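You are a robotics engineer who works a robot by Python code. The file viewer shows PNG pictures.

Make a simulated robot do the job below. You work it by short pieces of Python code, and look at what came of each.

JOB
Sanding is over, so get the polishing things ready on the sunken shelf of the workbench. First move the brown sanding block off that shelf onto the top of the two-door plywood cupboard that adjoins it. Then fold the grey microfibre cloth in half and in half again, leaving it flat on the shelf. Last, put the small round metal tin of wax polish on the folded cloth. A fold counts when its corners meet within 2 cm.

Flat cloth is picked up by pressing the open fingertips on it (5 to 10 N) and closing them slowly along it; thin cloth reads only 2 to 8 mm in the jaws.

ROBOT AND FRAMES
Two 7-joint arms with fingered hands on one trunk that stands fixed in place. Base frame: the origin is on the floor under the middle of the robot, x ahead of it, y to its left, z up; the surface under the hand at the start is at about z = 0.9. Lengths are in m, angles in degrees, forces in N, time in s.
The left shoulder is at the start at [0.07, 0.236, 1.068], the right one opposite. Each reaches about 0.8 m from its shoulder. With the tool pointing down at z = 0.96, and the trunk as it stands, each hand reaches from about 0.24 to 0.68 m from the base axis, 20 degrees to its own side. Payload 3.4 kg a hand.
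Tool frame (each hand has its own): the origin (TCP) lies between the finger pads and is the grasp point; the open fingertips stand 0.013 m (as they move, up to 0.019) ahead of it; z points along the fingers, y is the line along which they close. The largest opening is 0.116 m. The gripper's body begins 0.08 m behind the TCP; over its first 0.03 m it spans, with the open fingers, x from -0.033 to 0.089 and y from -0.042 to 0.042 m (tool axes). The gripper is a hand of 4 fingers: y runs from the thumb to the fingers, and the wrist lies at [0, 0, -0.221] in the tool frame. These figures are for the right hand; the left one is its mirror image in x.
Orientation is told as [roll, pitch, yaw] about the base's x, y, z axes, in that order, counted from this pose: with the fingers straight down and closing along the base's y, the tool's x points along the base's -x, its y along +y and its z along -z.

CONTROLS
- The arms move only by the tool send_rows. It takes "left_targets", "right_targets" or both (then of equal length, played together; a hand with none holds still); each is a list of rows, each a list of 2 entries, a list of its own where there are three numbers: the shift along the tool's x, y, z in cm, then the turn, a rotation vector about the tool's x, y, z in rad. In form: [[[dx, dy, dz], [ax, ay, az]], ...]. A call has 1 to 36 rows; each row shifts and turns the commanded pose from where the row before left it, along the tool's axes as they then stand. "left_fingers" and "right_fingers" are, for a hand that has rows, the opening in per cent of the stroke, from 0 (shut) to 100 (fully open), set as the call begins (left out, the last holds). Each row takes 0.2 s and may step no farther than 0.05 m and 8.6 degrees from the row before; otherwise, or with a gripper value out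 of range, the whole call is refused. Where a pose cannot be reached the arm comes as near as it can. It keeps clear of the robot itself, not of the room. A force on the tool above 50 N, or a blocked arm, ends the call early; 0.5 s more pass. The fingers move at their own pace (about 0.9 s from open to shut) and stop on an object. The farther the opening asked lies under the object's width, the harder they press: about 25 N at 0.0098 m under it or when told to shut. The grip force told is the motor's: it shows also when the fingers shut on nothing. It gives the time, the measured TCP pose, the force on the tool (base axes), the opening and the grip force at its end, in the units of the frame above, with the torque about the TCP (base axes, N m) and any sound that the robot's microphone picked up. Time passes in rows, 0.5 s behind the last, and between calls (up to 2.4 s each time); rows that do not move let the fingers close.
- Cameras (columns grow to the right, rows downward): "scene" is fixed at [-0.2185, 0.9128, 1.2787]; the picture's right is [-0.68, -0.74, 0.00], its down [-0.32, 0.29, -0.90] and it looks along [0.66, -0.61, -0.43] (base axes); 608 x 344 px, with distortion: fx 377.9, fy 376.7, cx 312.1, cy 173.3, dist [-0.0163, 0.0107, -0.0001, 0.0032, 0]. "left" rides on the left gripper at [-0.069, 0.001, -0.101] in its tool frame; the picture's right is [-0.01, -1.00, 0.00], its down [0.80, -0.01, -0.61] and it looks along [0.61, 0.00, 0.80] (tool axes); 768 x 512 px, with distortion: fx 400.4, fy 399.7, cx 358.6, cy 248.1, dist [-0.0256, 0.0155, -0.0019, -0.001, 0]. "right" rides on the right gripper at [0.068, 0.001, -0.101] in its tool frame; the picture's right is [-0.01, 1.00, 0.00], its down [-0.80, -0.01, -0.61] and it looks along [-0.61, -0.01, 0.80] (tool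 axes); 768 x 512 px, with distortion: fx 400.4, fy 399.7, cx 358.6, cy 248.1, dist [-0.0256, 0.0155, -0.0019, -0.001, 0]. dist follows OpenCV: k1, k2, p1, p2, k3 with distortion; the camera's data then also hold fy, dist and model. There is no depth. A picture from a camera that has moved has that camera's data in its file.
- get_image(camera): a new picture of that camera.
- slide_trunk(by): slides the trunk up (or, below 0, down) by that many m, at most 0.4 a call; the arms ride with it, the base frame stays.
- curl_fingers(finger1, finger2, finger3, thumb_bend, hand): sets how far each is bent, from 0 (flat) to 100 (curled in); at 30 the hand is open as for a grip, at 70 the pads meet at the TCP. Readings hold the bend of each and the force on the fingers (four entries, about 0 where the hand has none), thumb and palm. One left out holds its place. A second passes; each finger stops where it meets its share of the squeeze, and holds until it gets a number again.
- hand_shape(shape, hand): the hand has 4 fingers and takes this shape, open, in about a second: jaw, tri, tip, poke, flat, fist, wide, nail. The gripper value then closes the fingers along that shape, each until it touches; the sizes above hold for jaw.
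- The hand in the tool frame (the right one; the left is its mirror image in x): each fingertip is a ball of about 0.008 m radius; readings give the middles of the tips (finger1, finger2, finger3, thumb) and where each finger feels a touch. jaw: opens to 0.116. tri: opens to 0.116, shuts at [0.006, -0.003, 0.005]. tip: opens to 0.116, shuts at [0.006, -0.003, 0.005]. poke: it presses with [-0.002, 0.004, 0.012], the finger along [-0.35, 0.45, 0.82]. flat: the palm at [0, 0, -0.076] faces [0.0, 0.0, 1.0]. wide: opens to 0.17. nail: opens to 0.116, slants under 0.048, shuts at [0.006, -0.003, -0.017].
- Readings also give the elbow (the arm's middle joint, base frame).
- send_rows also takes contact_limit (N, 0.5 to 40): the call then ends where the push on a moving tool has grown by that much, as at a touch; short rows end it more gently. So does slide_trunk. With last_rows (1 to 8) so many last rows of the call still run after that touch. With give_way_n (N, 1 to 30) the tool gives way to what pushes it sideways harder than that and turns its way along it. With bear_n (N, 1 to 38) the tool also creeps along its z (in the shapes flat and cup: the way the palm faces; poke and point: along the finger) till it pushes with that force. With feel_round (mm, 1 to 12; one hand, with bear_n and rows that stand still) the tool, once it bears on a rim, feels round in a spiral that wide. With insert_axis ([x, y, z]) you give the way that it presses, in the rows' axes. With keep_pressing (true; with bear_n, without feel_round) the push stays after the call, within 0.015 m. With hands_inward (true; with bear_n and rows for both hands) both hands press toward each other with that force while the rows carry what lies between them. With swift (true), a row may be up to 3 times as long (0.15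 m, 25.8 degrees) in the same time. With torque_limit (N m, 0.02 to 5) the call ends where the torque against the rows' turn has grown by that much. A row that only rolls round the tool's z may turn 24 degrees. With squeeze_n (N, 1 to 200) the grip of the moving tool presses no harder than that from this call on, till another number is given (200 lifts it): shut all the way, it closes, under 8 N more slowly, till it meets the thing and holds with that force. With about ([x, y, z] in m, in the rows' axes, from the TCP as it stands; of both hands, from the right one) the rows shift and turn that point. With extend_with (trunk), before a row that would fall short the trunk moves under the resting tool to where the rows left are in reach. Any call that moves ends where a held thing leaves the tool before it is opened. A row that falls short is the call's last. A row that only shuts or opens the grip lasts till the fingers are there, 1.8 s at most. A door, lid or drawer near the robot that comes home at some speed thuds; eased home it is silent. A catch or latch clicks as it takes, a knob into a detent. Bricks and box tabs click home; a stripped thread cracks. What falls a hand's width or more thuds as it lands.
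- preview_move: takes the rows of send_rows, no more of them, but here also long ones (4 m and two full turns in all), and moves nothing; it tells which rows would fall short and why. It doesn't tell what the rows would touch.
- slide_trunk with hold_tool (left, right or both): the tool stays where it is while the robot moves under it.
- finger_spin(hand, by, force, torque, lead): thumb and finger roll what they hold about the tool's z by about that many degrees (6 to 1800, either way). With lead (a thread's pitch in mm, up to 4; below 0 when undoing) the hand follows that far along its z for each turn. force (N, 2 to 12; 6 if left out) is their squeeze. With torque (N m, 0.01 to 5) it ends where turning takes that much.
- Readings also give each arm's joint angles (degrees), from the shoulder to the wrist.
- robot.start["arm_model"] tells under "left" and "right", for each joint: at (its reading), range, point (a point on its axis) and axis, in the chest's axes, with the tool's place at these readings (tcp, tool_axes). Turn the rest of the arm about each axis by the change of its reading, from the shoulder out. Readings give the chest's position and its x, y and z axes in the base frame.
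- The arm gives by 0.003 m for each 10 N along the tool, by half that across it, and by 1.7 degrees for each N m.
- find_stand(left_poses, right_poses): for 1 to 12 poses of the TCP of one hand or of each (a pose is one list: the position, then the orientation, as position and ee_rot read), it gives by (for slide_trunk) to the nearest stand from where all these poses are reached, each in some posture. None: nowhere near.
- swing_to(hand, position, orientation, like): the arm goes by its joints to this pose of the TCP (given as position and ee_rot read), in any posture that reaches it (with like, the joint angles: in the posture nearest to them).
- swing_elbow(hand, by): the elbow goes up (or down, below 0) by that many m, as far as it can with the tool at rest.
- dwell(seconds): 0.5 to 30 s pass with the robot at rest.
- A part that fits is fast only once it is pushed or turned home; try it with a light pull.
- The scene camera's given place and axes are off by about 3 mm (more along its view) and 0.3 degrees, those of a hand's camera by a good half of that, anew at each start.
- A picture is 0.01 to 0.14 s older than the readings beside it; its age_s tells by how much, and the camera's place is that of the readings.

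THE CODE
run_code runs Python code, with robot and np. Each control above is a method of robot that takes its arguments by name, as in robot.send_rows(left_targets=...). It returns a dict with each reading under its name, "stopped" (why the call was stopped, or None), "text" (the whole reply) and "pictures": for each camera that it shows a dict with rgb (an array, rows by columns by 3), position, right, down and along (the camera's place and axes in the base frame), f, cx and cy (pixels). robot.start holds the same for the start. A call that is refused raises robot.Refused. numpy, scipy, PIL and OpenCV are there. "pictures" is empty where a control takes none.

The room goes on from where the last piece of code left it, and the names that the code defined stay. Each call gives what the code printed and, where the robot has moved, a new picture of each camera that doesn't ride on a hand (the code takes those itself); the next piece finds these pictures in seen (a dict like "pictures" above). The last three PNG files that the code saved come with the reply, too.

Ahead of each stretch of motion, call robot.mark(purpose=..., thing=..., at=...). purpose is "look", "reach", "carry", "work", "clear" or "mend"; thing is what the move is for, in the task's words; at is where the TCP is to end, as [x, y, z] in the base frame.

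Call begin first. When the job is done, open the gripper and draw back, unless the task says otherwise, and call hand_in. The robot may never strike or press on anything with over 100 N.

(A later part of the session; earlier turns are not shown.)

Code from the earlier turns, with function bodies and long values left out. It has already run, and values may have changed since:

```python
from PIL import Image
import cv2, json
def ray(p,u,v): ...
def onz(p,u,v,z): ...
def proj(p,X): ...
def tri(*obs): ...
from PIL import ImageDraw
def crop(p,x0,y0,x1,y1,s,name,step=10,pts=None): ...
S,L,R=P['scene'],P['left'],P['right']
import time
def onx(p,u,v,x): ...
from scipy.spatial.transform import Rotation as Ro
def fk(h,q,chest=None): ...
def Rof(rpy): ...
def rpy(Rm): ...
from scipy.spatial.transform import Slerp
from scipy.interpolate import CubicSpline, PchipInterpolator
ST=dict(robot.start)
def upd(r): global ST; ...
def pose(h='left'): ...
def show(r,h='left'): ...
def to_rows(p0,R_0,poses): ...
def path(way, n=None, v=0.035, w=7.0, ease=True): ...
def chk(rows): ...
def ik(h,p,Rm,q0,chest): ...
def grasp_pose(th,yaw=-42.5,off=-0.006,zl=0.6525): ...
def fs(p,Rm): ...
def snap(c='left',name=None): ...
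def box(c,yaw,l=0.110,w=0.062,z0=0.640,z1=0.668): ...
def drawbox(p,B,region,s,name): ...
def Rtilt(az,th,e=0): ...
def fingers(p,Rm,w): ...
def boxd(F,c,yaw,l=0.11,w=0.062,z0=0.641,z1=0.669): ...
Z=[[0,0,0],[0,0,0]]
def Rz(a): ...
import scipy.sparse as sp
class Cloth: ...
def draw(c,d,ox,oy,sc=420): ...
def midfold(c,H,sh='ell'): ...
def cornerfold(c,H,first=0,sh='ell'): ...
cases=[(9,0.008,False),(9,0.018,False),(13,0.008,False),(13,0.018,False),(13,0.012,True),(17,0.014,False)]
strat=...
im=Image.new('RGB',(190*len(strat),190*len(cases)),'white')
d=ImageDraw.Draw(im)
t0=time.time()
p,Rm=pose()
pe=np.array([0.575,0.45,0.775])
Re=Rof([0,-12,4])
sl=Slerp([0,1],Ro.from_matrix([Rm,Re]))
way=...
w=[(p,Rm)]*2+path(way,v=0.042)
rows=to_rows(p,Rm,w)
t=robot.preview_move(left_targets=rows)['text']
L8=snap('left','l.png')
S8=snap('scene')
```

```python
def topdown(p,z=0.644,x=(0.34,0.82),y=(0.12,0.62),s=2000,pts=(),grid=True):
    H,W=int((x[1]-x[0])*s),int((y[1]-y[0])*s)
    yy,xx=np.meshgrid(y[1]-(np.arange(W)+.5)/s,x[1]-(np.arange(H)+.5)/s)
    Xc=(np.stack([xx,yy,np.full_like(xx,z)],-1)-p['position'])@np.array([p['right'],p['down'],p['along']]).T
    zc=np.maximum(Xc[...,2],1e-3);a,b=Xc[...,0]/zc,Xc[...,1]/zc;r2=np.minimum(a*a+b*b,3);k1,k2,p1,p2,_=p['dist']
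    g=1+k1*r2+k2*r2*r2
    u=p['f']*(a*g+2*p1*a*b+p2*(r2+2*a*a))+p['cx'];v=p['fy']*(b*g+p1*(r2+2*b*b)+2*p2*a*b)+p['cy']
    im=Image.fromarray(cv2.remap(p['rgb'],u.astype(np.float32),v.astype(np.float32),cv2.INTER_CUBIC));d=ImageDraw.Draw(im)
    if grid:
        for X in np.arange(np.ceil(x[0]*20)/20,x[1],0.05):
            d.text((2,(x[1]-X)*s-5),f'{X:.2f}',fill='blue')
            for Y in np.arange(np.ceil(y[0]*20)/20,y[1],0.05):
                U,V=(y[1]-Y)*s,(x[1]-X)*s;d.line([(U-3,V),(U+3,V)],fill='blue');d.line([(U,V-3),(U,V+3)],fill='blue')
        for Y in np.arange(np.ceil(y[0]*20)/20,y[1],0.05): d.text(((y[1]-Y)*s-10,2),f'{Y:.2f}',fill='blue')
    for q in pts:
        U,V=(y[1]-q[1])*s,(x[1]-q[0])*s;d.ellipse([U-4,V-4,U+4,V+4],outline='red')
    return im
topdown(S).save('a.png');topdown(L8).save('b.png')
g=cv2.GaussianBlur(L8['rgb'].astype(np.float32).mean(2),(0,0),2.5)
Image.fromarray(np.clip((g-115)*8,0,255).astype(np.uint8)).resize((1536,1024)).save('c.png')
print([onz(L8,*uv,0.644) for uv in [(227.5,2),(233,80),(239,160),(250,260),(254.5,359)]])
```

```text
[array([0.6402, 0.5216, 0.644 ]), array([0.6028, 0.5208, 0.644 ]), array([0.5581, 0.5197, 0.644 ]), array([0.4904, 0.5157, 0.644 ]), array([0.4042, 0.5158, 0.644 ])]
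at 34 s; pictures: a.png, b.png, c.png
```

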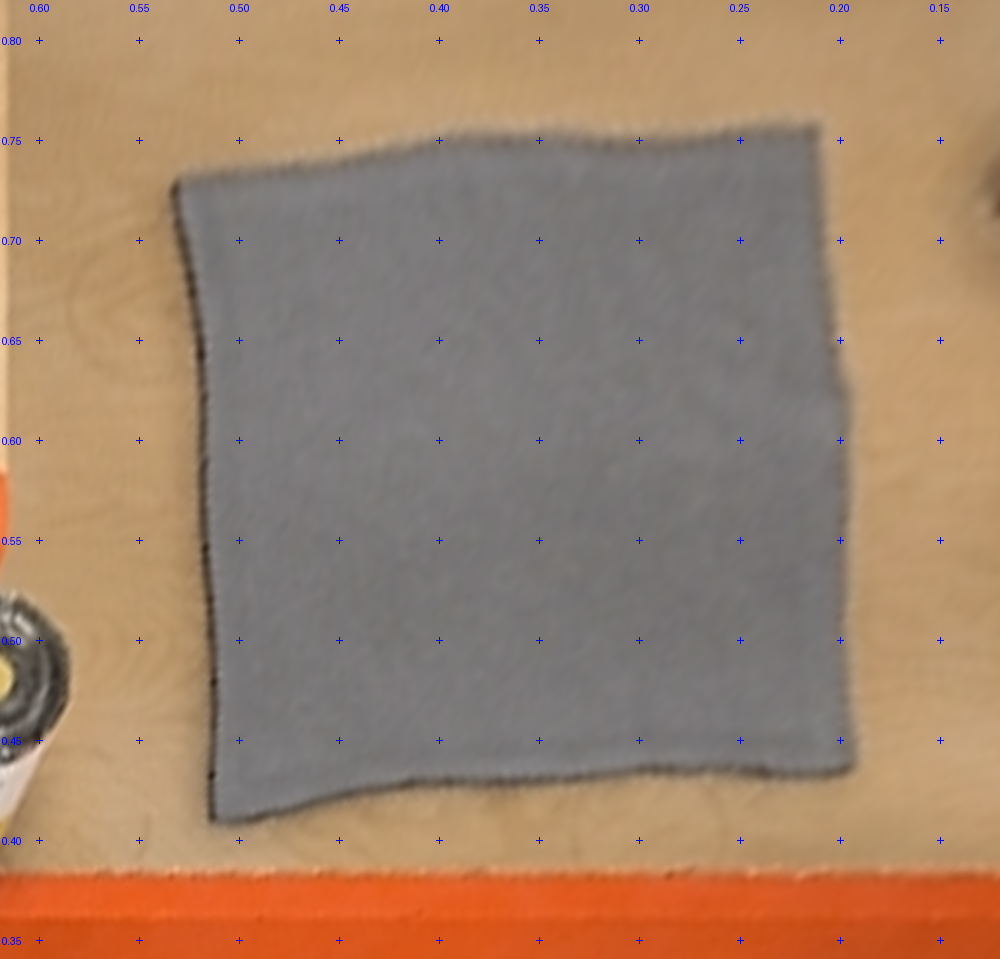

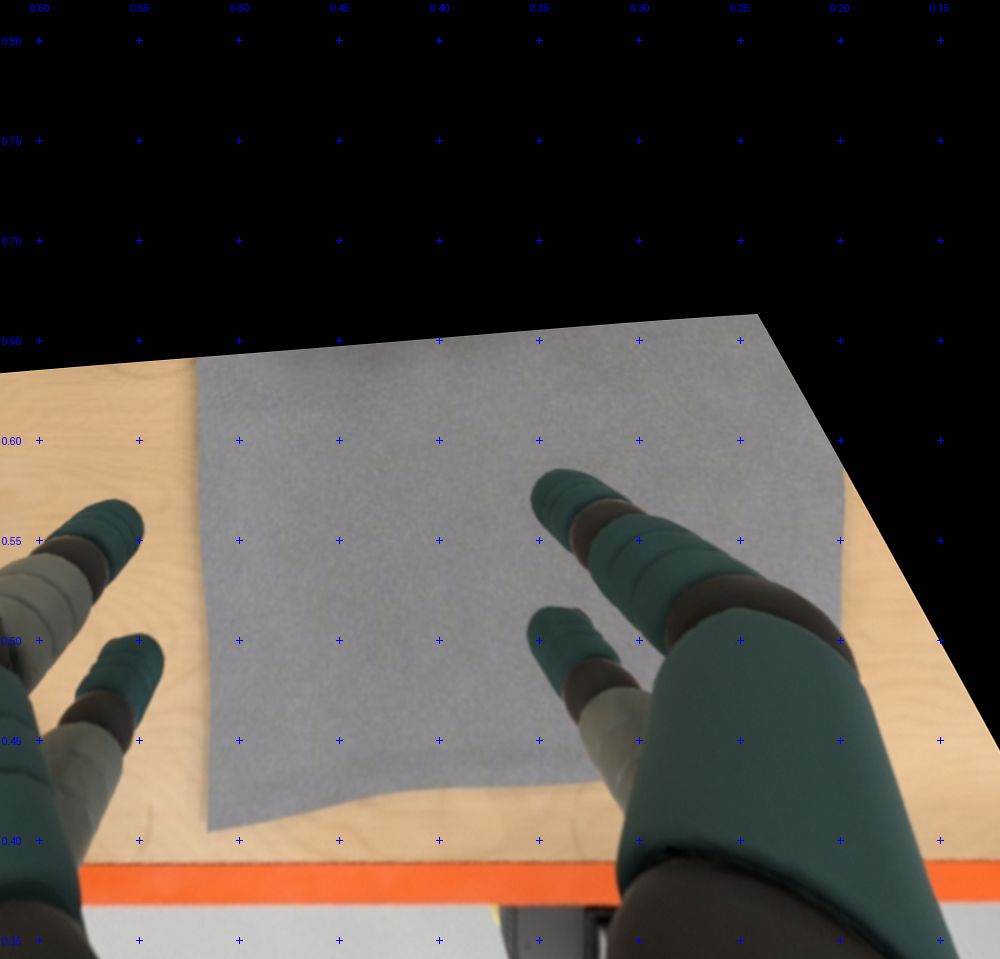

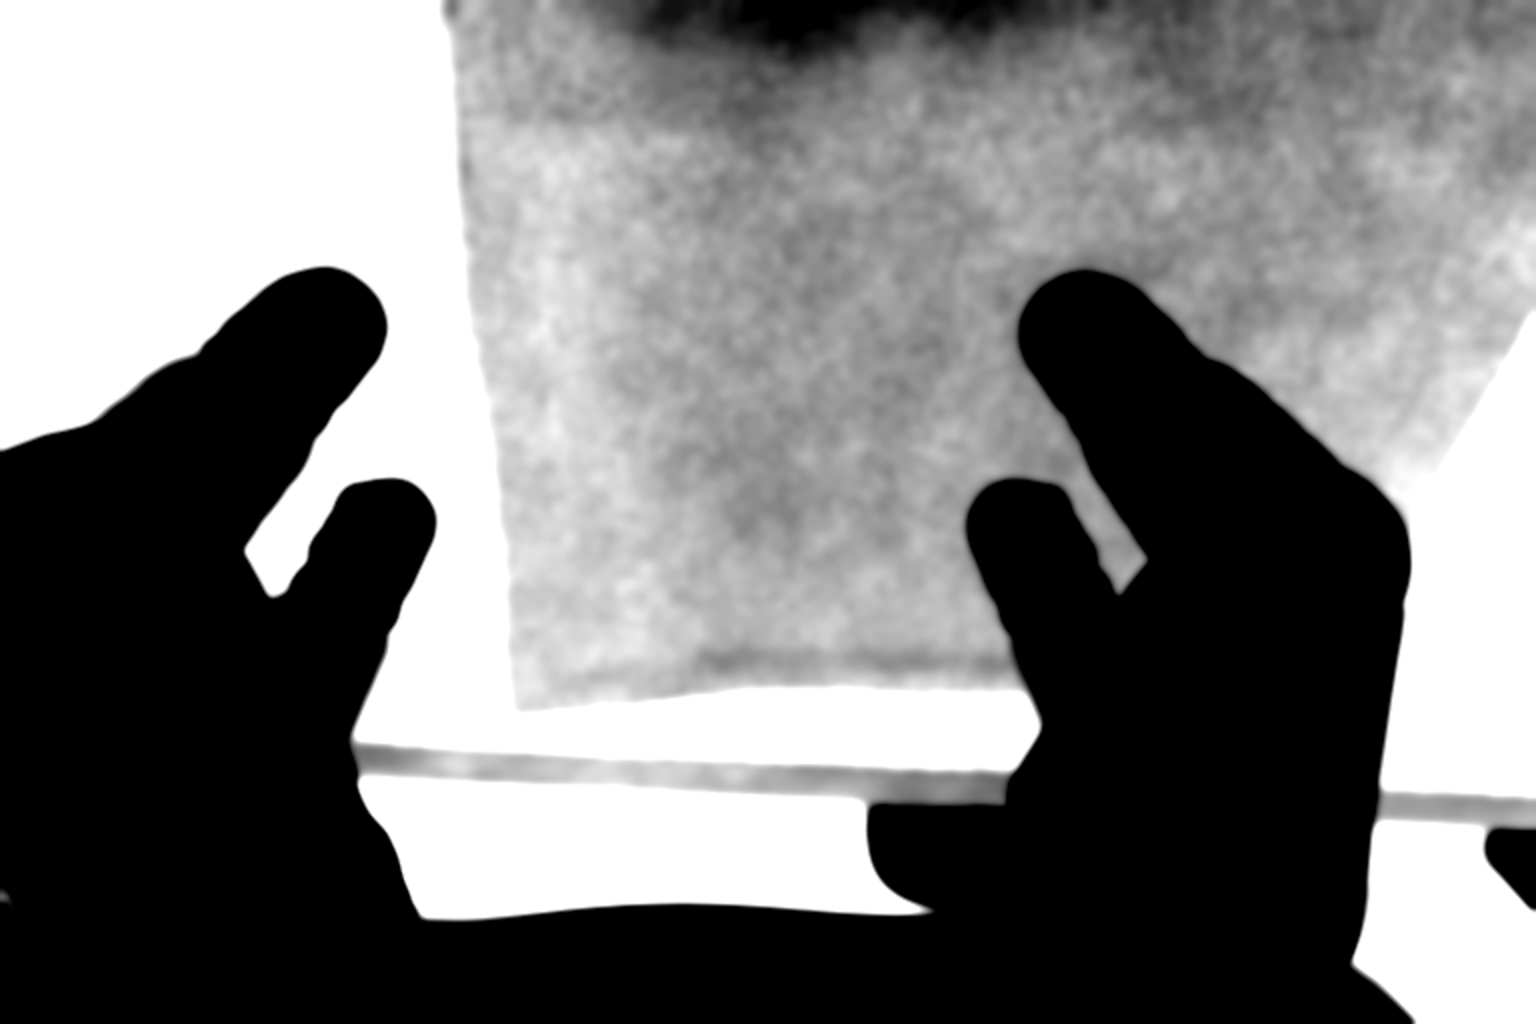

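```python
p,Rm=pose()
Rc=Rof([0,0,3.5]);pc=np.array([0.5695,0.485,0.664])
w=path([(p,Rm),(pc+[0,-0.003,0.03],Rof([0,-1.5,3.5])),(pc,Rc)],n=8)
rows=to_rows(p,Rm,w);print(chk(rows))
t=robot.preview_move(left_targets=rows)['text'];assert t.startswith('every'),t
robot.mark(purpose='reach',thing='grey microfibre cloth',at=[0.5695,0.485,0.656])
show(robot.send_rows(left_targets=rows,left_fingers=35))
show(robot.send_rows(left_targets=[Z]*6,bear_n=7))
print(ST['left_fingertips'])
L9=snap('left','l.png');S9=snap('scene');crop(S9,180,150,360,300,6,'b.png')
```

```text
(8, np.float64(1.7232956205685874), np.float64(2.0707350419161443))
stopped: None t 36.7
   position [0.5708, 0.4873, 0.6638]
   ee_rot [0.2, -0.2, 3.5]
   contact_force [-0.5, 0.3, -0.1]
   gripper_width 0.0399
   grasp_force 0.1
   finger forces [0.0, 0.0, 0.0, 0.0, 0.1, 0.1]
   joint angles [103.8, 47.1, -120.6, 43.5, -68.9, 83.0, -94.0]
   elbow [0.2719, 0.4196, 0.9108]
   chest [0.0022, 0.0006, 0.8772]
  > left joints allow a turn about the tool's z of: [80.0, -270.0]
stopped: None t 38.6
   position [0.571, 0.4851, 0.6553]
   ee_rot [0.2, -0.2, 3.5]
   contact_force [1.8, 0.9, 6.9]
   gripper_width 0.0415
   grasp_force 0.0
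   finger forces [0.0, 0.0, 0.0, 0.1, 0.1, 0.0]
   joint angles [102.8, 47.1, -120.4, 43.4, -68.8, 82.0, -93.9]
   elbow [0.2762, 0.4157, 0.9062]
   chest [0.0017, 0.0001, 0.8772]
  > left joints allow a turn about the tool's z of: [80.0, -270.0]
[[-0.0191, 0.0274, 0.0051], [0.019, 0.0281, 0.0037], [0.0179, -0.0278, 0.0047], [-0.0194, -0.0279, 0.0038]]
at 39 s; pictures: scene, l.png, b.png
```

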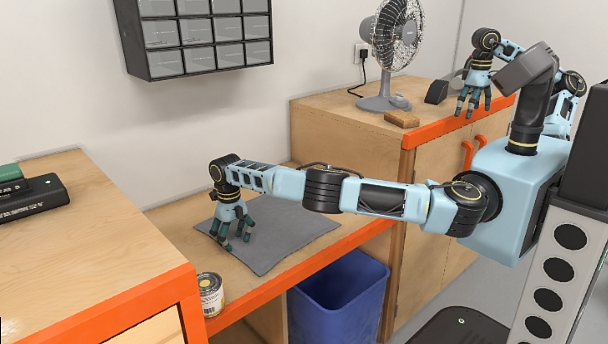

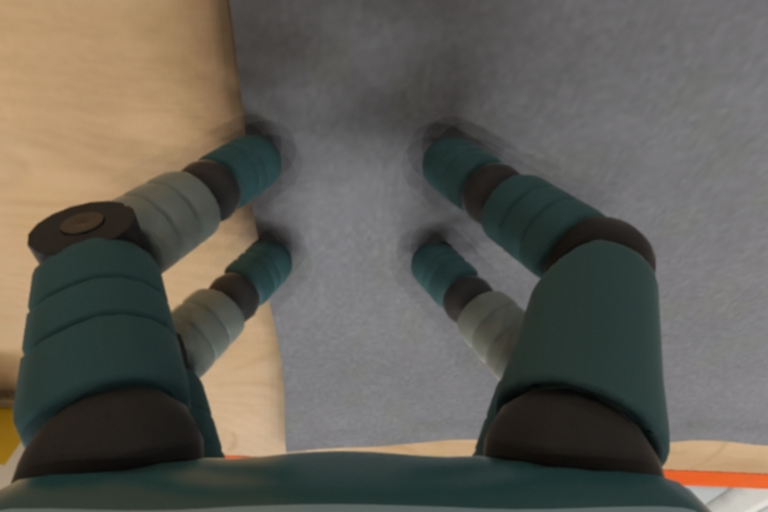

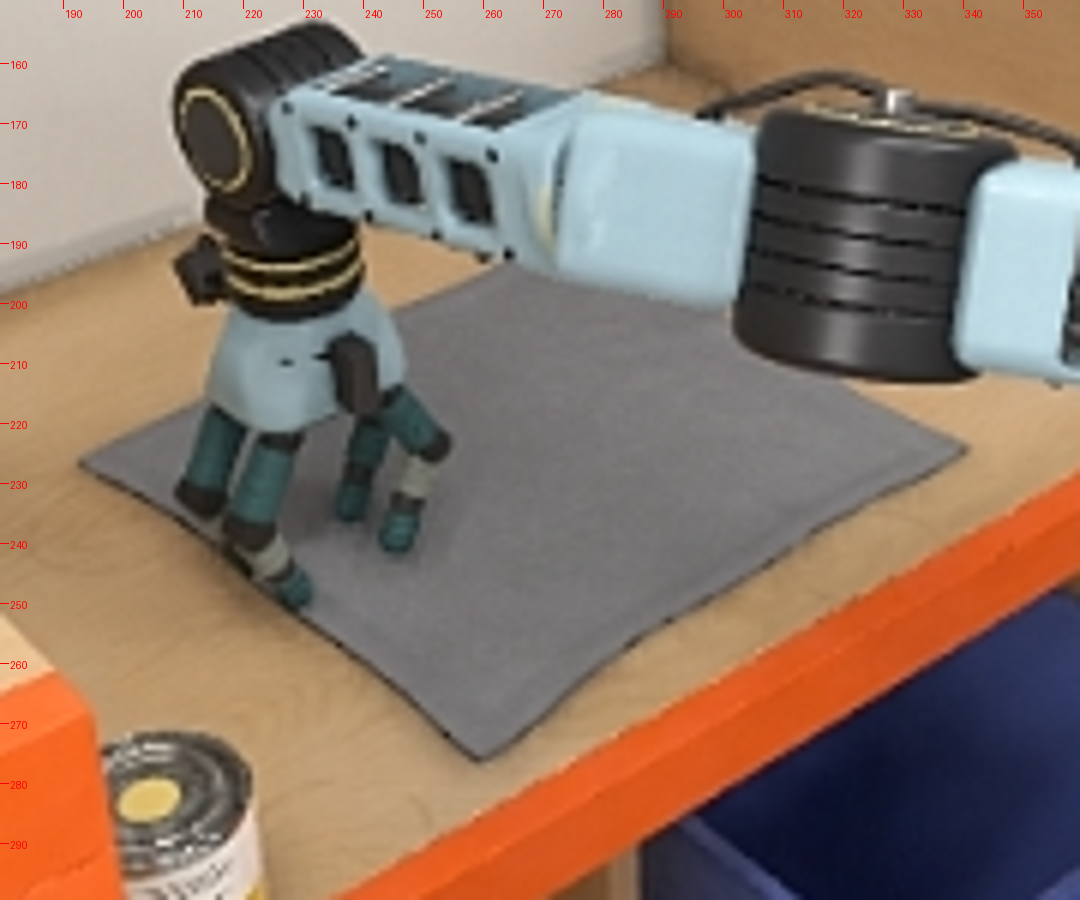

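```python
robot.mark(purpose='work',thing='grey microfibre cloth',at=[0.571,0.485,0.655])
show(robot.send_rows(left_targets=[Z]*7,left_fingers=0,squeeze_n=7,bear_n=7))
print(ST['left_fingertips'])
L10=snap('left','l.png');S10=snap('scene');crop(S10,180,150,360,300,6,'b.png')
```

```text
stopped: None t 40.6
   position [0.5711, 0.4852, 0.6568]
   ee_rot [0.2, -0.2, 3.5]
   contact_force [0.2, 1.0, 9.3]
   gripper_width 0.0004
   grasp_force 5.5
   finger forces [0.0, 0.0, 0.0, 0.0, 0.0, 0.0]
   joint angles [102.8, 47.0, -120.4, 43.3, -68.8, 82.2, -94.0]
   elbow [0.2742, 0.4204, 0.9086]
   chest [0.0021, -0.0012, 0.8772]
  > left joints allow a turn about the tool's z of: [80.0, -270.0]
[[-0.0198, 0.0116, 0.0055], [0.0195, 0.0085, 0.007], [0.0196, -0.0107, 0.0059], [-0.019, -0.0097, 0.0052]]
at 41 s; pictures: scene, l.png, b.png
```

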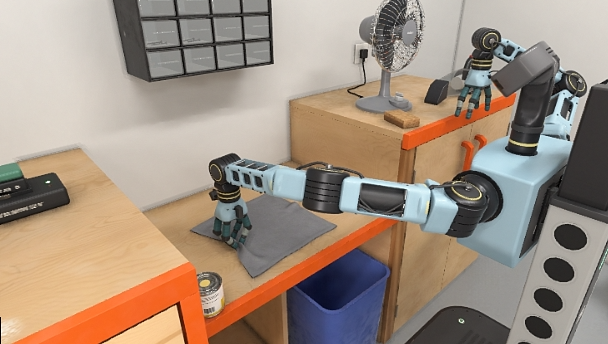

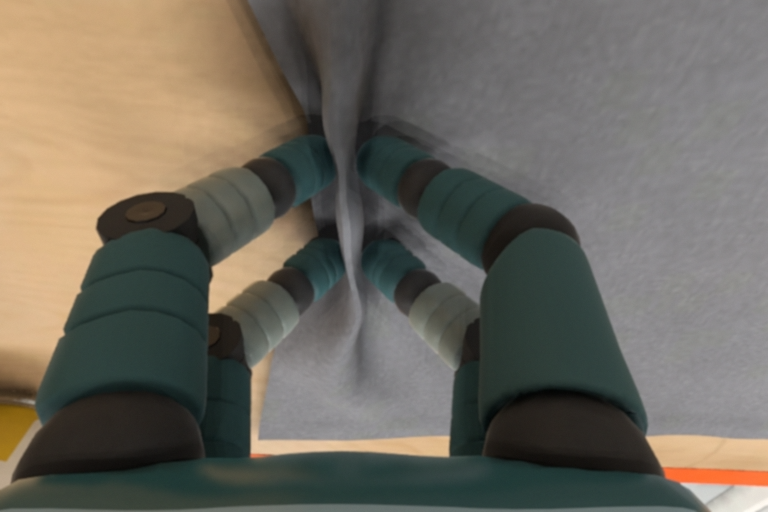

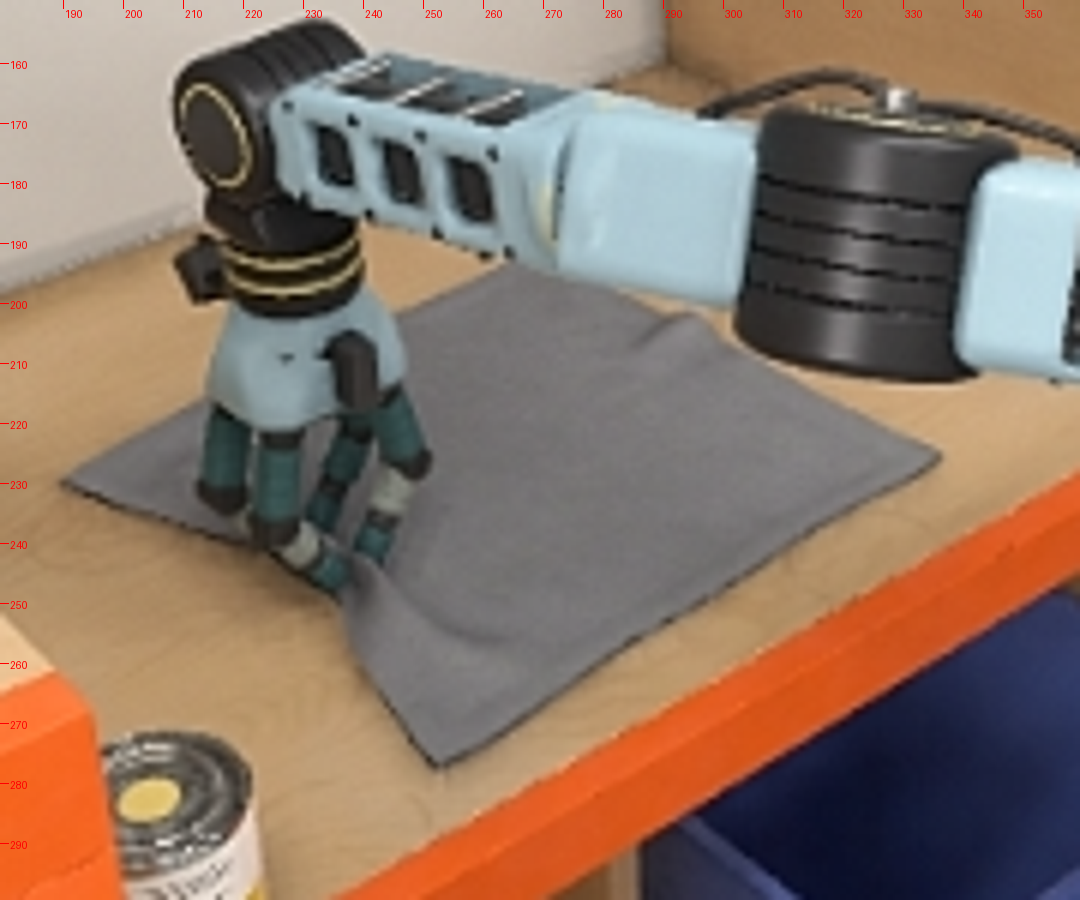

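```python
p,Rm=pose();P_pick=p.copy()
w=path([(p,Rm),(p+[0.0,-0.003,0.025],Rm),(p+[0.001,-0.02,0.06],Rm)],n=6)
robot.mark(purpose='work',thing='grey microfibre cloth',at=[0.59,0.26,0.67])
show(robot.send_rows(left_targets=to_rows(p,Rm,w),left_fingers=0,squeeze_n=20))
L11=snap('left','l.png');S11=snap('scene');crop(S11,180,150,360,300,6,'b.png')
```

```text
stopped: None t 42.4
   position [0.5707, 0.4657, 0.7134]
   ee_rot [0.2, -0.1, 3.5]
   contact_force [0.3, 0.0, -0.7]
   gripper_width 0.0005
   grasp_force 20.0
   finger forces [0.0, 0.0, 0.1, 0.0, 0.1, 0.1]
   joint angles [109.9, 47.1, -119.4, 47.3, -70.6, 88.4, -90.0]
   elbow [0.2658, 0.4226, 0.9354]
   chest [0.0013, 0.0004, 0.8768]
  > left joints allow a turn about the tool's z of: [80.0, -260.0]
at 43 s; pictures: scene, l.png, b.png
```

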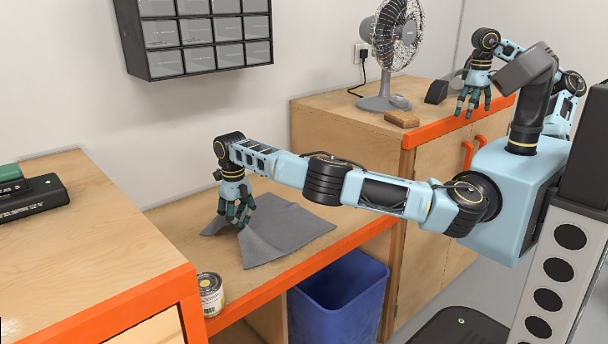

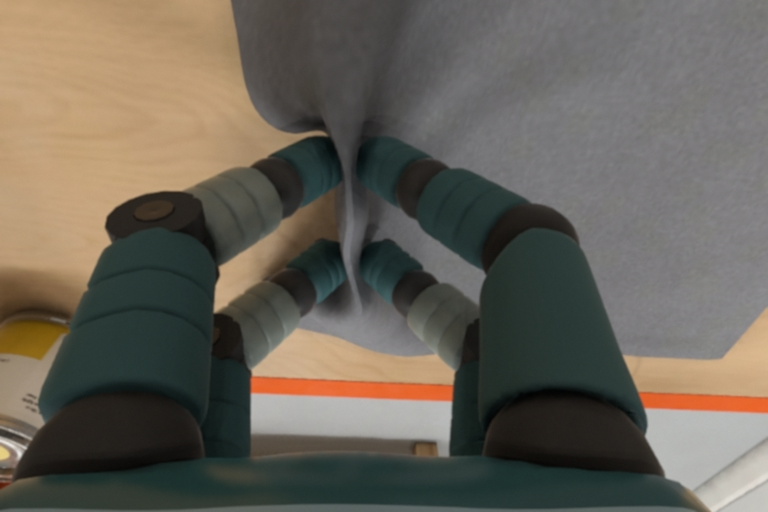

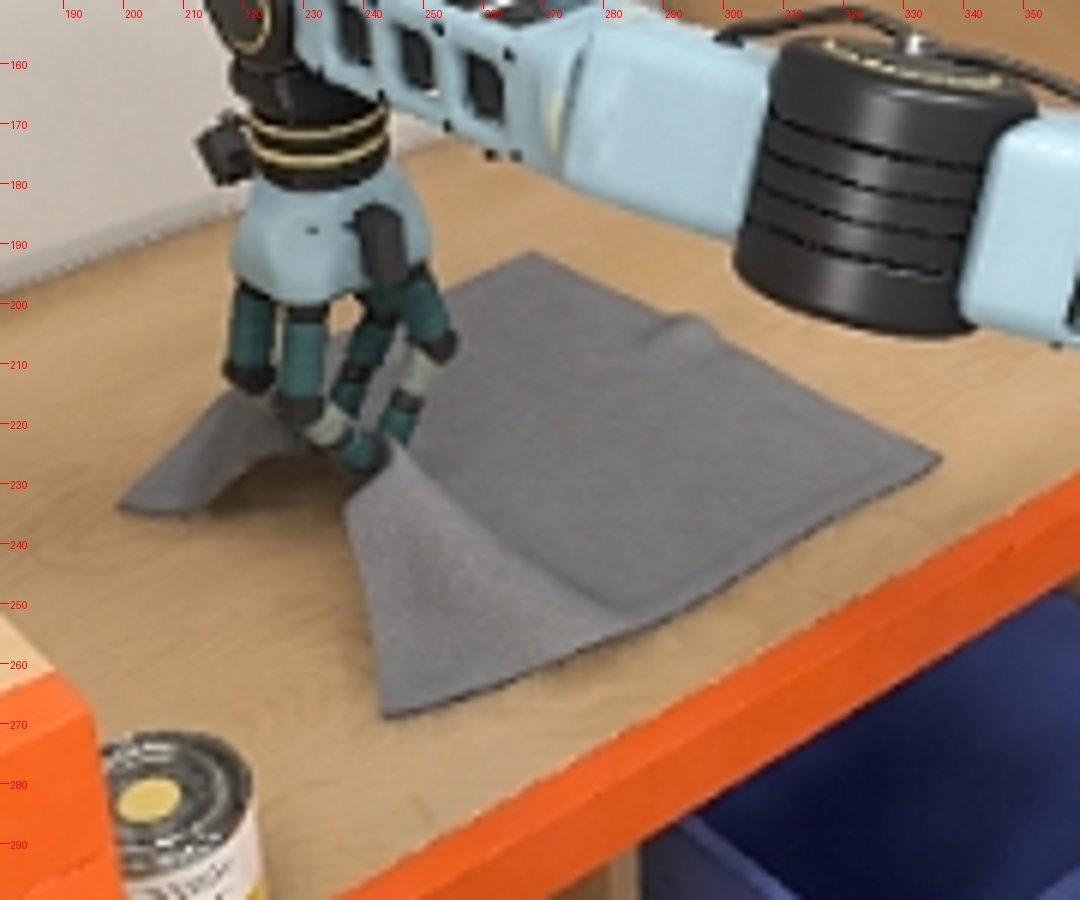

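```python
import shutil,os
print(os.cpu_count())
for nm,uv in [('pinch NL',(252.7,277.7)),('pinch FL',(189.5,229.8)),('NR',(336.5,225.7)),('FR',(268,191.3)),('lift NL',(243.3,269)),('lift FL',(199,233.8)),('near edge kink',(283,253.5))]:
    print(nm,onz(S11,*uv,0.644))
print(onz(L11,722,358,0.644),tri((S11,243.3,269),(L11,300,328)))
ya=np.radians(4.3);O=np.array([0.4065,0.5145,0.642]);EX=np.array([np.cos(ya),np.sin(ya),0]);EY=np.array([np.sin(ya),-np.cos(ya),0]);EZ=np.array([0,0,1.])
W=np.array([EX,EY,EZ])
def s2w(X): return O+X@W
def w2s(X): return (np.array(X)-O)@W.T
print(w2s(P_pick),w2s(pose()[0]))
def pinch_lift(N,ell,alt,shear,mu=0.6,k=40):
    c=Cloth(N,ell=ell,alt=alt,k=k,shear=shear,mu=mu);m=N//2;di=int(round(0.019/c.h));jj=int(round(0.06/c.h))
    idx=[i*N+j for i in (m-di,m+di) for j in (0,jj)]
    for i in range(N):
        for j in range(1,jj): c.X[i*N+j,2]+=0.002*np.exp(-((i-m)*c.h/0.04)**2)
    P0=c.X[idx].copy();P1=P0.copy();P1[:,1]=[0.023,0.041]*2
    c.run(0.8,idx,lambda t:P0+(P1-P0)*t);c.A=c.X.copy()
    idx=[i*N+j for i in (m-di,m+di) for j in range(0,jj+1)];c.idx=idx
    P0=c.X[idx].copy()
    c.run(1.0,idx,lambda t:P0+[0,0.0195*t*t,0.0575*t]);P0=c.X[idx].copy();c.run(0.3,idx,lambda t:P0)
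    return c
def overlay(c,p,region,s):
    x0,y0,x1,y1=region;N=c.N
    im=Image.fromarray(p['rgb']).crop(region).resize(((x1-x0)*s,(y1-y0)*s),Image.BICUBIC);d=ImageDraw.Draw(im)
    q=((proj(p,s2w(c.X)+[0,0,0.002])-[x0,y0]+0.5)*s).reshape(N,N,2)
    for i in range(0,N,2):
        col='red' if i in(0,N-1) else (255,255,0)
        d.line([tuple(a) for a in q[i]],fill=col);d.line([tuple(a) for a in q[:,i]],fill=col)
    return im
t0=time.time();im=Image.new('RGB',(3*540,2*360));CS={}
for a,(alt,shear) in enumerate([(True,1.0),(True,0.03)]):
    for b,ell in enumerate([0.012,0.02,0.03]):
        c=pinch_lift(17,ell,alt,shear);CS[a,b]=c;im.paste(overlay(c,S11,(170,170,350,290),3),(540*b,360*a))
        print(ell,shear,s2w(c.A[[0,17*16]])[:,:2].ravel(),s2w(c.X[[0,17*16]]).ravel())
im.save('a.png');print(time.time()-t0)
```

```text
2
pinch NL [0.4168 0.5285 0.644 ]
pinch FL [0.718  0.5478 0.644 ]
NR [0.4384 0.2094 0.644 ]
FR [0.7552 0.2303 0.644 ]
lift NL [0.4601 0.5276 0.644 ]
lift FL [0.6799 0.5367 0.644 ]
near edge kink [0.4417 0.413  0.644 ]
[0.4342 0.2085 0.644 ] (array([0.4571, 0.5098, 0.6457]), [0.0177, 0.0177])
[0.1619 0.0416 0.0148] [0.1601 0.061  0.0714]
0.012 1.0 [0.413  0.5339 0.716  0.5572] [0.4731 0.4912 0.642  0.661  0.5065 0.642 ]
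0.02 1.0 [0.4136 0.5351 0.7159 0.5574] [0.4264 0.458  0.6436 0.7143 0.4795 0.6435]
0.03 1.0 [0.4115 0.5284 0.7185 0.5515] [0.4495 0.5312 0.642  0.6805 0.5486 0.642 ]
0.012 0.03 [0.4217 0.5148 0.7086 0.5369] [0.446  0.5144 0.642  0.6785 0.5356 0.642 ]
0.02 0.03 [0.4226 0.5156 0.7103 0.5367] [0.4456 0.5187 0.642  0.69   0.5339 0.642 ]
0.03 0.03 [0.4128 0.5144 0.7109 0.5374] [0.4365 0.5179 0.6452 0.6893 0.5372 0.642 ]
7.3845133781433105
at 43 s; pictures: a.png
```

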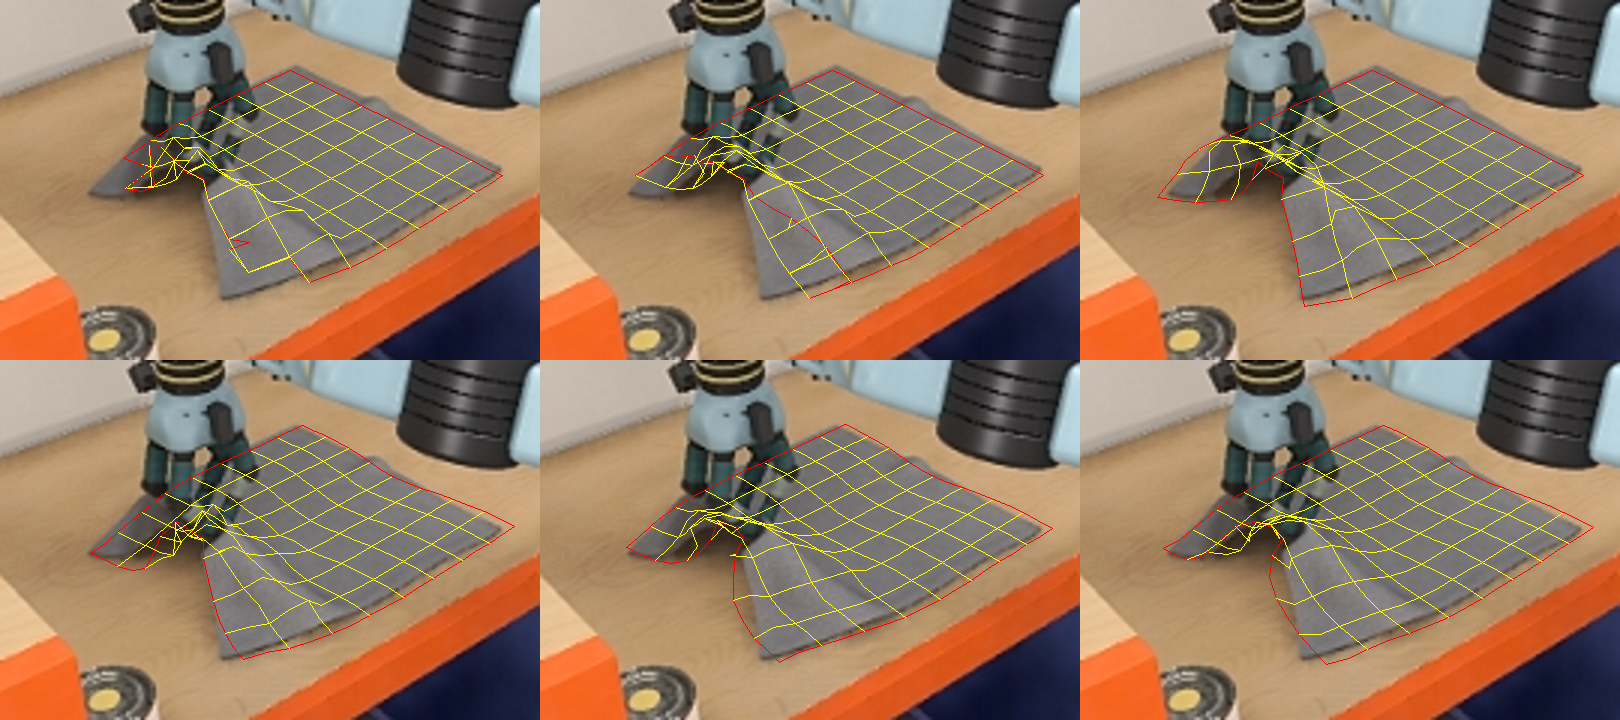

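```python
from scipy.spatial import cKDTree
import copy
def crs(a,b): return np.stack([a[:,1]*b[:,2]-a[:,2]*b[:,1],a[:,2]*b[:,0]-a[:,0]*b[:,2],a[:,0]*b[:,1]-a[:,1]*b[:,0]],1)
def dot(a,b): return np.einsum('ij,ij->i',a,b)
def run2(s,T,idx=None,f=None,th=0.004,muc=0.5):
    dt=s.dt;X,V=s.X,s.V;c=0.15*np.sqrt(s.k0*s.m);n=len(X);nT=len(s.T);cen0=s.X0[s.T].mean(1)
    if not hasattr(s,'side'): s.side=np.zeros((n,nT),np.int8)
    steps=int(T/dt);kc=s.k0*0.25;C=None
    for i in range(steps):
        if i%8==0:
            pr=cKDTree(X).sparse_distance_matrix(cKDTree(X[s.T].mean(1)),s.h*0.9,output_type='ndarray')
            a,t=pr['i'],pr['j'];ok=np.linalg.norm(s.X0[a]-cen0[t],axis=1)>1.2*s.h;a,t=a[ok],t[ok];C=None
            old=s.side[a,t].copy();s.side[:]=0
            if len(a):
                tt=s.T[t];e1=X[tt[:,1]]-X[tt[:,0]];e2=X[tt[:,2]]-X[tt[:,0]];r=X[a]-X[tt[:,0]];nn=crs(e1,e2);A2=dot(nn,nn)+1e-16
                b1=dot(crs(r,e2),nn)/A2;b2=dot(crs(e1,r),nn)/A2;nn/=np.sqrt(A2)[:,None];ds=dot(r,nn);B=np.stack([1-b1-b2,b1,b2],1)
                ins=B.min(1)>-0.08
                sd=np.where((old!=0)&ins&(np.abs(ds)<th*1.5),old,np.sign(ds)).astype(np.int8);s.side[a,t]=sd
                ok=ins&(sd*ds<th*2)
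                if ok.any():
                    m=ok.sum();C=sp.csr_matrix((np.c_[np.ones(m),-B[ok]].ravel(),(np.repeat(np.arange(m),4),np.c_[a[ok],tt[ok]].ravel())),shape=(m,n));CT=C.T.tocsr();NN=nn[ok]*sd[ok,None]
                    wgt=1/np.bincount(a[ok],minlength=n)[a[ok]]
        d=s.D@X;l=np.sqrt(dot(d,d));u=d/l[:,None]
        F=-(s.DT@(u*(s.k*(l-s.l0)+c*dot(s.D@V,u))[:,None]))-s.Q@X
        if C is not None:
            pen=th-dot(C@X,NN);rv=C@V;vn=dot(rv,NN);fn=np.maximum(0,(kc*pen-0.15*s.m/dt*vn)*(pen>0))*wgt
            vt=rv-NN*vn[:,None];sp_=np.sqrt(dot(vt,vt))+1e-9
            F+=CT@(NN*fn[:,None]-vt*np.minimum(muc*fn/sp_,0.25*wgt*s.m/dt)[:,None])
        V+=F*(dt/s.m);V[:,2]-=9.81*dt;V*=1-4*dt
        jn=np.maximum(0,-X[:,2]/dt-V[:,2]);V[:,2]+=jn
        vt=np.sqrt(V[:,0]**2+V[:,1]**2)+1e-12;V[:,:2]*=np.maximum(0,1-s.mu*jn/vt)[:,None]
        if idx is not None: V[idx]=(f((i+1)/steps)-X[idx])/dt
        X+=V*dt
def follow(c,tcp0,wps,speed=0.2,release=True):
    # wps: (x,y,z,roll,yaw) in the sim frame; roll>0: fingers point back
    A=np.array([[*tcp0,0,0]]+[list(w_)+[0]*(5-len(w_)) for w_ in wps],float)
    s_=np.r_[0,np.cumsum(np.maximum(np.linalg.norm(np.diff(A[:,:3],axis=0),axis=1),np.abs(np.diff(A[:,3:],axis=0)).max(1)*0.002))]
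    G=PchipInterpolator(s_,A)(np.linspace(0,s_[-1],2001));Rs=Ro.from_euler('xz',np.c_[-G[:,3],G[:,4]],degrees=True).as_matrix()
    rel=c.X[c.idx]-tcp0
    def f(t):
        t=(0.6*t+0.4*(3*t*t-2*t**3))*2000;k=min(int(t),1999);a=t-k
        return (G[k,:3]*(1-a)+G[k+1,:3]*a)+rel@(Rs[k]*(1-a)+Rs[k+1]*a).T
    run2(c,s_[-1]/speed,c.idx,f);run2(c,0.2,c.idx,lambda t:f(1))
    if release: run2(c,0.6)
T0=np.array([0.16,0.0515,0.0714])
arcs={'low':[(0.16,0.15,0.075,20),(0.16,0.27,0.055,40),(0.16,0.285,0.025,40)],
 'mid':[(0.16,0.10,0.105,5),(0.16,0.18,0.12,20),(0.16,0.26,0.08,35),(0.16,0.285,0.025,40)],
 'high':[(0.16,0.10,0.15,5),(0.16,0.17,0.17,20),(0.16,0.25,0.11,35),(0.16,0.285,0.025,40)],
 'mid0':[(0.16,0.10,0.105,0),(0.16,0.18,0.12,0),(0.16,0.26,0.08,0),(0.16,0.285,0.025,0)]}
PS=[(0.02,0.1),(0.03,0.1),(0.02,0.02),(0.025,0.4)]
BASE={ps:pinch_lift(17,ps[0],True,ps[1],k=30) for ps in PS}
def trial(arcs,PS,name,sp_=0.2):
    im=Image.new('RGB',(230*len(arcs),230*len(PS)),'white');d=ImageDraw.Draw(im)
    for a,ps in enumerate(PS):
        for b,(nm,wp) in enumerate(arcs.items()):
            c=copy.deepcopy(BASE[ps]);follow(c,T0,wp,sp_);draw(c,d,230*b+10,230*a-20,500);d.text((230*b+5,230*a+3),f'{nm} {ps} zmax {c.X[:,2].max():.3f}',fill='black')
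    im.save(name)
t0=time.time();trial(arcs,PS,'a.png');print(time.time()-t0)
```

```text
38.36364388465881
at 43 s; pictures: a.png
```

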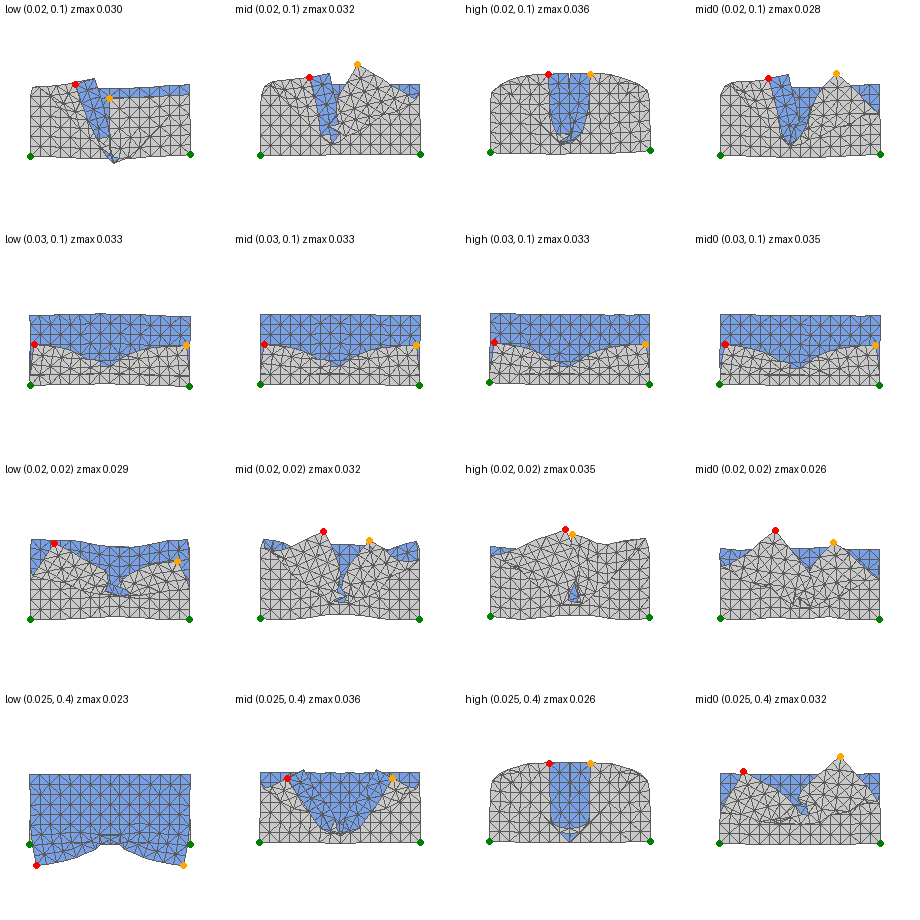

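```python
def mk(N,ell,diag,k,mu=0.6):
    c=Cloth(N,ell=ell,alt=(diag==0),k=k,mu=mu)
    if diag<0:
        c.X[:,0]=0.32-c.X[:,0];c.X0=c.X.copy();c.T=c.T[:,::-1].copy()
    c.diag=diag;c.dt=min(c.dt,0.9*2/np.sqrt(4*6*k/c.m/1.5+abs(c.Q).sum(1).max()/c.m),1.2e-3)
    return c
def bary(c,pts):
    M=np.zeros((len(pts),len(c.X)));A=c.X0[c.T][:,:,:2]
    for r,q in enumerate(pts):
        Tm=np.stack([A[:,1]-A[:,0],A[:,2]-A[:,0]],-1);b=np.linalg.solve(Tm,(np.array(q)-A[:,0])[...,None])[...,0];B=np.c_[1-b.sum(1),b]
        t=B.min(1).argmax();M[r,c.T[t]]=B[t]
    return M
def run3(s,T,M=None,f=None,th=0.004,muc=0.5,selfc=True,wf=None):
    dt=s.dt;X,V=s.X,s.V;c=0.15*np.sqrt(s.k0*s.m);n=len(X);nT=len(s.T);cen0=s.X0[s.T].mean(1)
    if not hasattr(s,'side'): s.side=np.zeros((n,nT),np.int8)
    steps=int(T/dt);kc=0.15*s.m/dt**2;C=None
    if M is not None: G=M.T@np.linalg.inv(M@M.T+0.15*np.eye(len(M)))
    for i in range(steps):
        if selfc and i%8==0:
            pr=cKDTree(X).sparse_distance_matrix(cKDTree(X[s.T].mean(1)),s.h*0.9,output_type='ndarray')
            a,t=pr['i'],pr['j'];ok=np.linalg.norm(s.X0[a]-cen0[t],axis=1)>1.2*s.h;a,t=a[ok],t[ok];C=None
            old=s.side[a,t].copy();s.side[:]=0
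            if len(a):
                tt=s.T[t];e1=X[tt[:,1]]-X[tt[:,0]];e2=X[tt[:,2]]-X[tt[:,0]];r=X[a]-X[tt[:,0]];nn=crs(e1,e2);A2=dot(nn,nn)+1e-16
                b1=dot(crs(r,e2),nn)/A2;b2=dot(crs(e1,r),nn)/A2;nn/=np.sqrt(A2)[:,None];ds=dot(r,nn);B=np.stack([1-b1-b2,b1,b2],1)
                ins=B.min(1)>-0.08
                sd=np.where((old!=0)&ins&(np.abs(ds)<th*1.5),old,np.sign(ds)).astype(np.int8);s.side[a,t]=sd
                ok=ins&(sd*ds<th*2)
                if ok.any():
                    m=ok.sum();C=sp.csr_matrix((np.c_[np.ones(m),-B[ok]].ravel(),(np.repeat(np.arange(m),4),np.c_[a[ok],tt[ok]].ravel())),shape=(m,n));CT=C.T.tocsr();NN=nn[ok]*sd[ok,None]
                    wgt=1/np.bincount(a[ok],minlength=n)[a[ok]]
        d=s.D@X;l=np.sqrt(dot(d,d));u=d/l[:,None]
        F=-(s.DT@(u*(s.k*(l-s.l0)+c*dot(s.D@V,u))[:,None]))-s.Q@X
        if C is not None:
            pen=th-dot(C@X,NN);rv=C@V;vn=dot(rv,NN);fn=np.maximum(0,(kc*pen-0.15*s.m/dt*vn)*(pen>0))*wgt
            vt=rv-NN*vn[:,None];sp_=np.sqrt(dot(vt,vt))+1e-9
            F+=CT@(NN*fn[:,None]-vt*np.minimum(muc*fn/sp_,0.25*wgt*s.m/dt)[:,None])
        V+=F*(dt/s.m);V[:,2]-=9.81*dt;V*=1-4*dt
        if M is not None: V+=G@((f((i+1)/steps)-M@X)*(0.4/dt)-0.6*(M@V))
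        jn=np.maximum(0,-X[:,2]/dt-V[:,2]);V[:,2]+=jn
        vt=np.sqrt(V[:,0]**2+V[:,1]**2)+1e-12;V[:,:2]*=np.maximum(0,1-s.mu*np.minimum(jn,40*dt)/vt)[:,None]
        X+=V*dt
def pinch3(c):
    c.X[:,2]+=0.002*np.exp(-((c.X[:,0]-0.16)/0.04)**2-((c.X[:,1]-0.033)/0.015)**2)
    pts=[(0.16+a,b) for a in(-0.019,0.019) for b in (0.006,0.061)]
    M=bary(c,pts);P0=M@c.X;P1=P0.copy();P1[:,1]=[0.0335-0.0095,0.0335+0.0095]*2;P1[:,2]=0.001
    run3(c,0.7,M,lambda t:P0+(P1-P0)*t,selfc=False);c.A=c.X.copy()
    c.M=bary(c,[(0.16+a,b) for a in(-0.019,0.019) for b in (0.012,0.0335,0.055)]);P0=c.M@c.X
    run3(c,1.0,c.M,lambda t:P0+[0,0.0195*t*t,0.0575*t],selfc=False);P0=c.M@c.X;run3(c,0.3,c.M,lambda t:P0,selfc=False)
    return c
def corn(c,X=None):
    X=c.X if X is None else X
    return np.array([X[np.linalg.norm(c.X0[:,:2]-q,axis=1).argmin()] for q in [(0,0),(0.32,0),(0,0.32),(0.32,0.32)]])
obsA=w2s([[0.4168,0.5285,0.642],[0.718,0.5478,0.642],[0.4384,0.2094,0.642],[0.7552,0.2303,0.642]]);obsB=w2s([[0.4601,0.5276,0.642],[0.6799,0.5367,0.642]])
print(obsA[:,:2].ravel(),obsB[:,:2].ravel())
FIT=[];t0=time.time()
for N in [11,13,17]:
  for ell in [0.012,0.018,0.025,0.035]:
    for diag in [1,0]:
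      for k in [8,40]:
        c=pinch3(mk(N,ell,diag,k));A=corn(c,c.A);B=corn(c)
        e=[]
        for fl in (0,1):
            A2,B2=A.copy(),B.copy()
            if fl: A2=A[[1,0,3,2]]*[-1,1,1]+[0.32,0,0];B2=B[[1,0,3,2]]*[-1,1,1]+[0.32,0,0]
            e.append(np.sqrt((np.r_[(A2-obsA).ravel(),(B2[:2]-obsB).ravel()]**2).sum()))
        FIT.append((min(e),N,ell,diag*(1-2*int(np.argmin(e))),k))
FIT.sort();print(time.time()-t0)
for f_ in FIT[:20]: print(f_)
im=Image.new('RGB',(3*540,3*360))
for i,f_ in enumerate(FIT[:9]):
    im.paste(overlay(pinch3(mk(*f_[1:])),S11,(170,170,350,290),3),(540*(i%3),360*(i//3)))
im.save('a.png')
```

```text
[ 0.0113 -0.0132  0.3131 -0.0099  0.0089  0.3066  0.3264  0.3095] [ 0.0544 -0.009   0.2743 -0.0016]
38.314027547836304
(np.float64(0.021244849874730905), 17, 0.025, 0, 40)
(np.float64(0.023334559608568745), 11, 0.035, 0, 40)
(np.float64(0.024070955580149697), 11, 0.012, 0, 8)
(np.float64(0.026253424948857424), 13, 0.018, 0, 8)
(np.float64(0.02660786072343483), 11, 0.018, 0, 8)
(np.float64(0.027685481562013933), 13, 0.025, 0, 8)
(np.float64(0.029761150277777287), 17, 0.012, -1, 40)
(np.float64(0.03103512653462734), 11, 0.012, 0, 40)
(np.float64(0.031052466026760484), 17, 0.018, -1, 8)
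(np.float64(0.031778285461096775), 11, 0.025, 0, 40)
(np.float64(0.03178258716351905), 13, 0.012, -1, 8)
(np.float64(0.03186427965958531), 17, 0.018, 0, 8)
(np.float64(0.03296569377244598), 13, 0.018, -1, 8)
(np.float64(0.03302170469456728), 17, 0.012, 0, 8)
(np.float64(0.03427655195183382), 11, 0.012, -1, 8)
(np.float64(0.03441736977985873), 17, 0.025, -1, 8)
(np.float64(0.03471889435833824), 11, 0.018, 0, 40)
(np.float64(0.03500398154802325), 17, 0.025, 0, 8)
(np.float64(0.03532556102246497), 17, 0.012, -1, 8)
(np.float64(0.03595762152950358), 17, 0.018, 0, 40)
at 43 s; pictures: a.png
```

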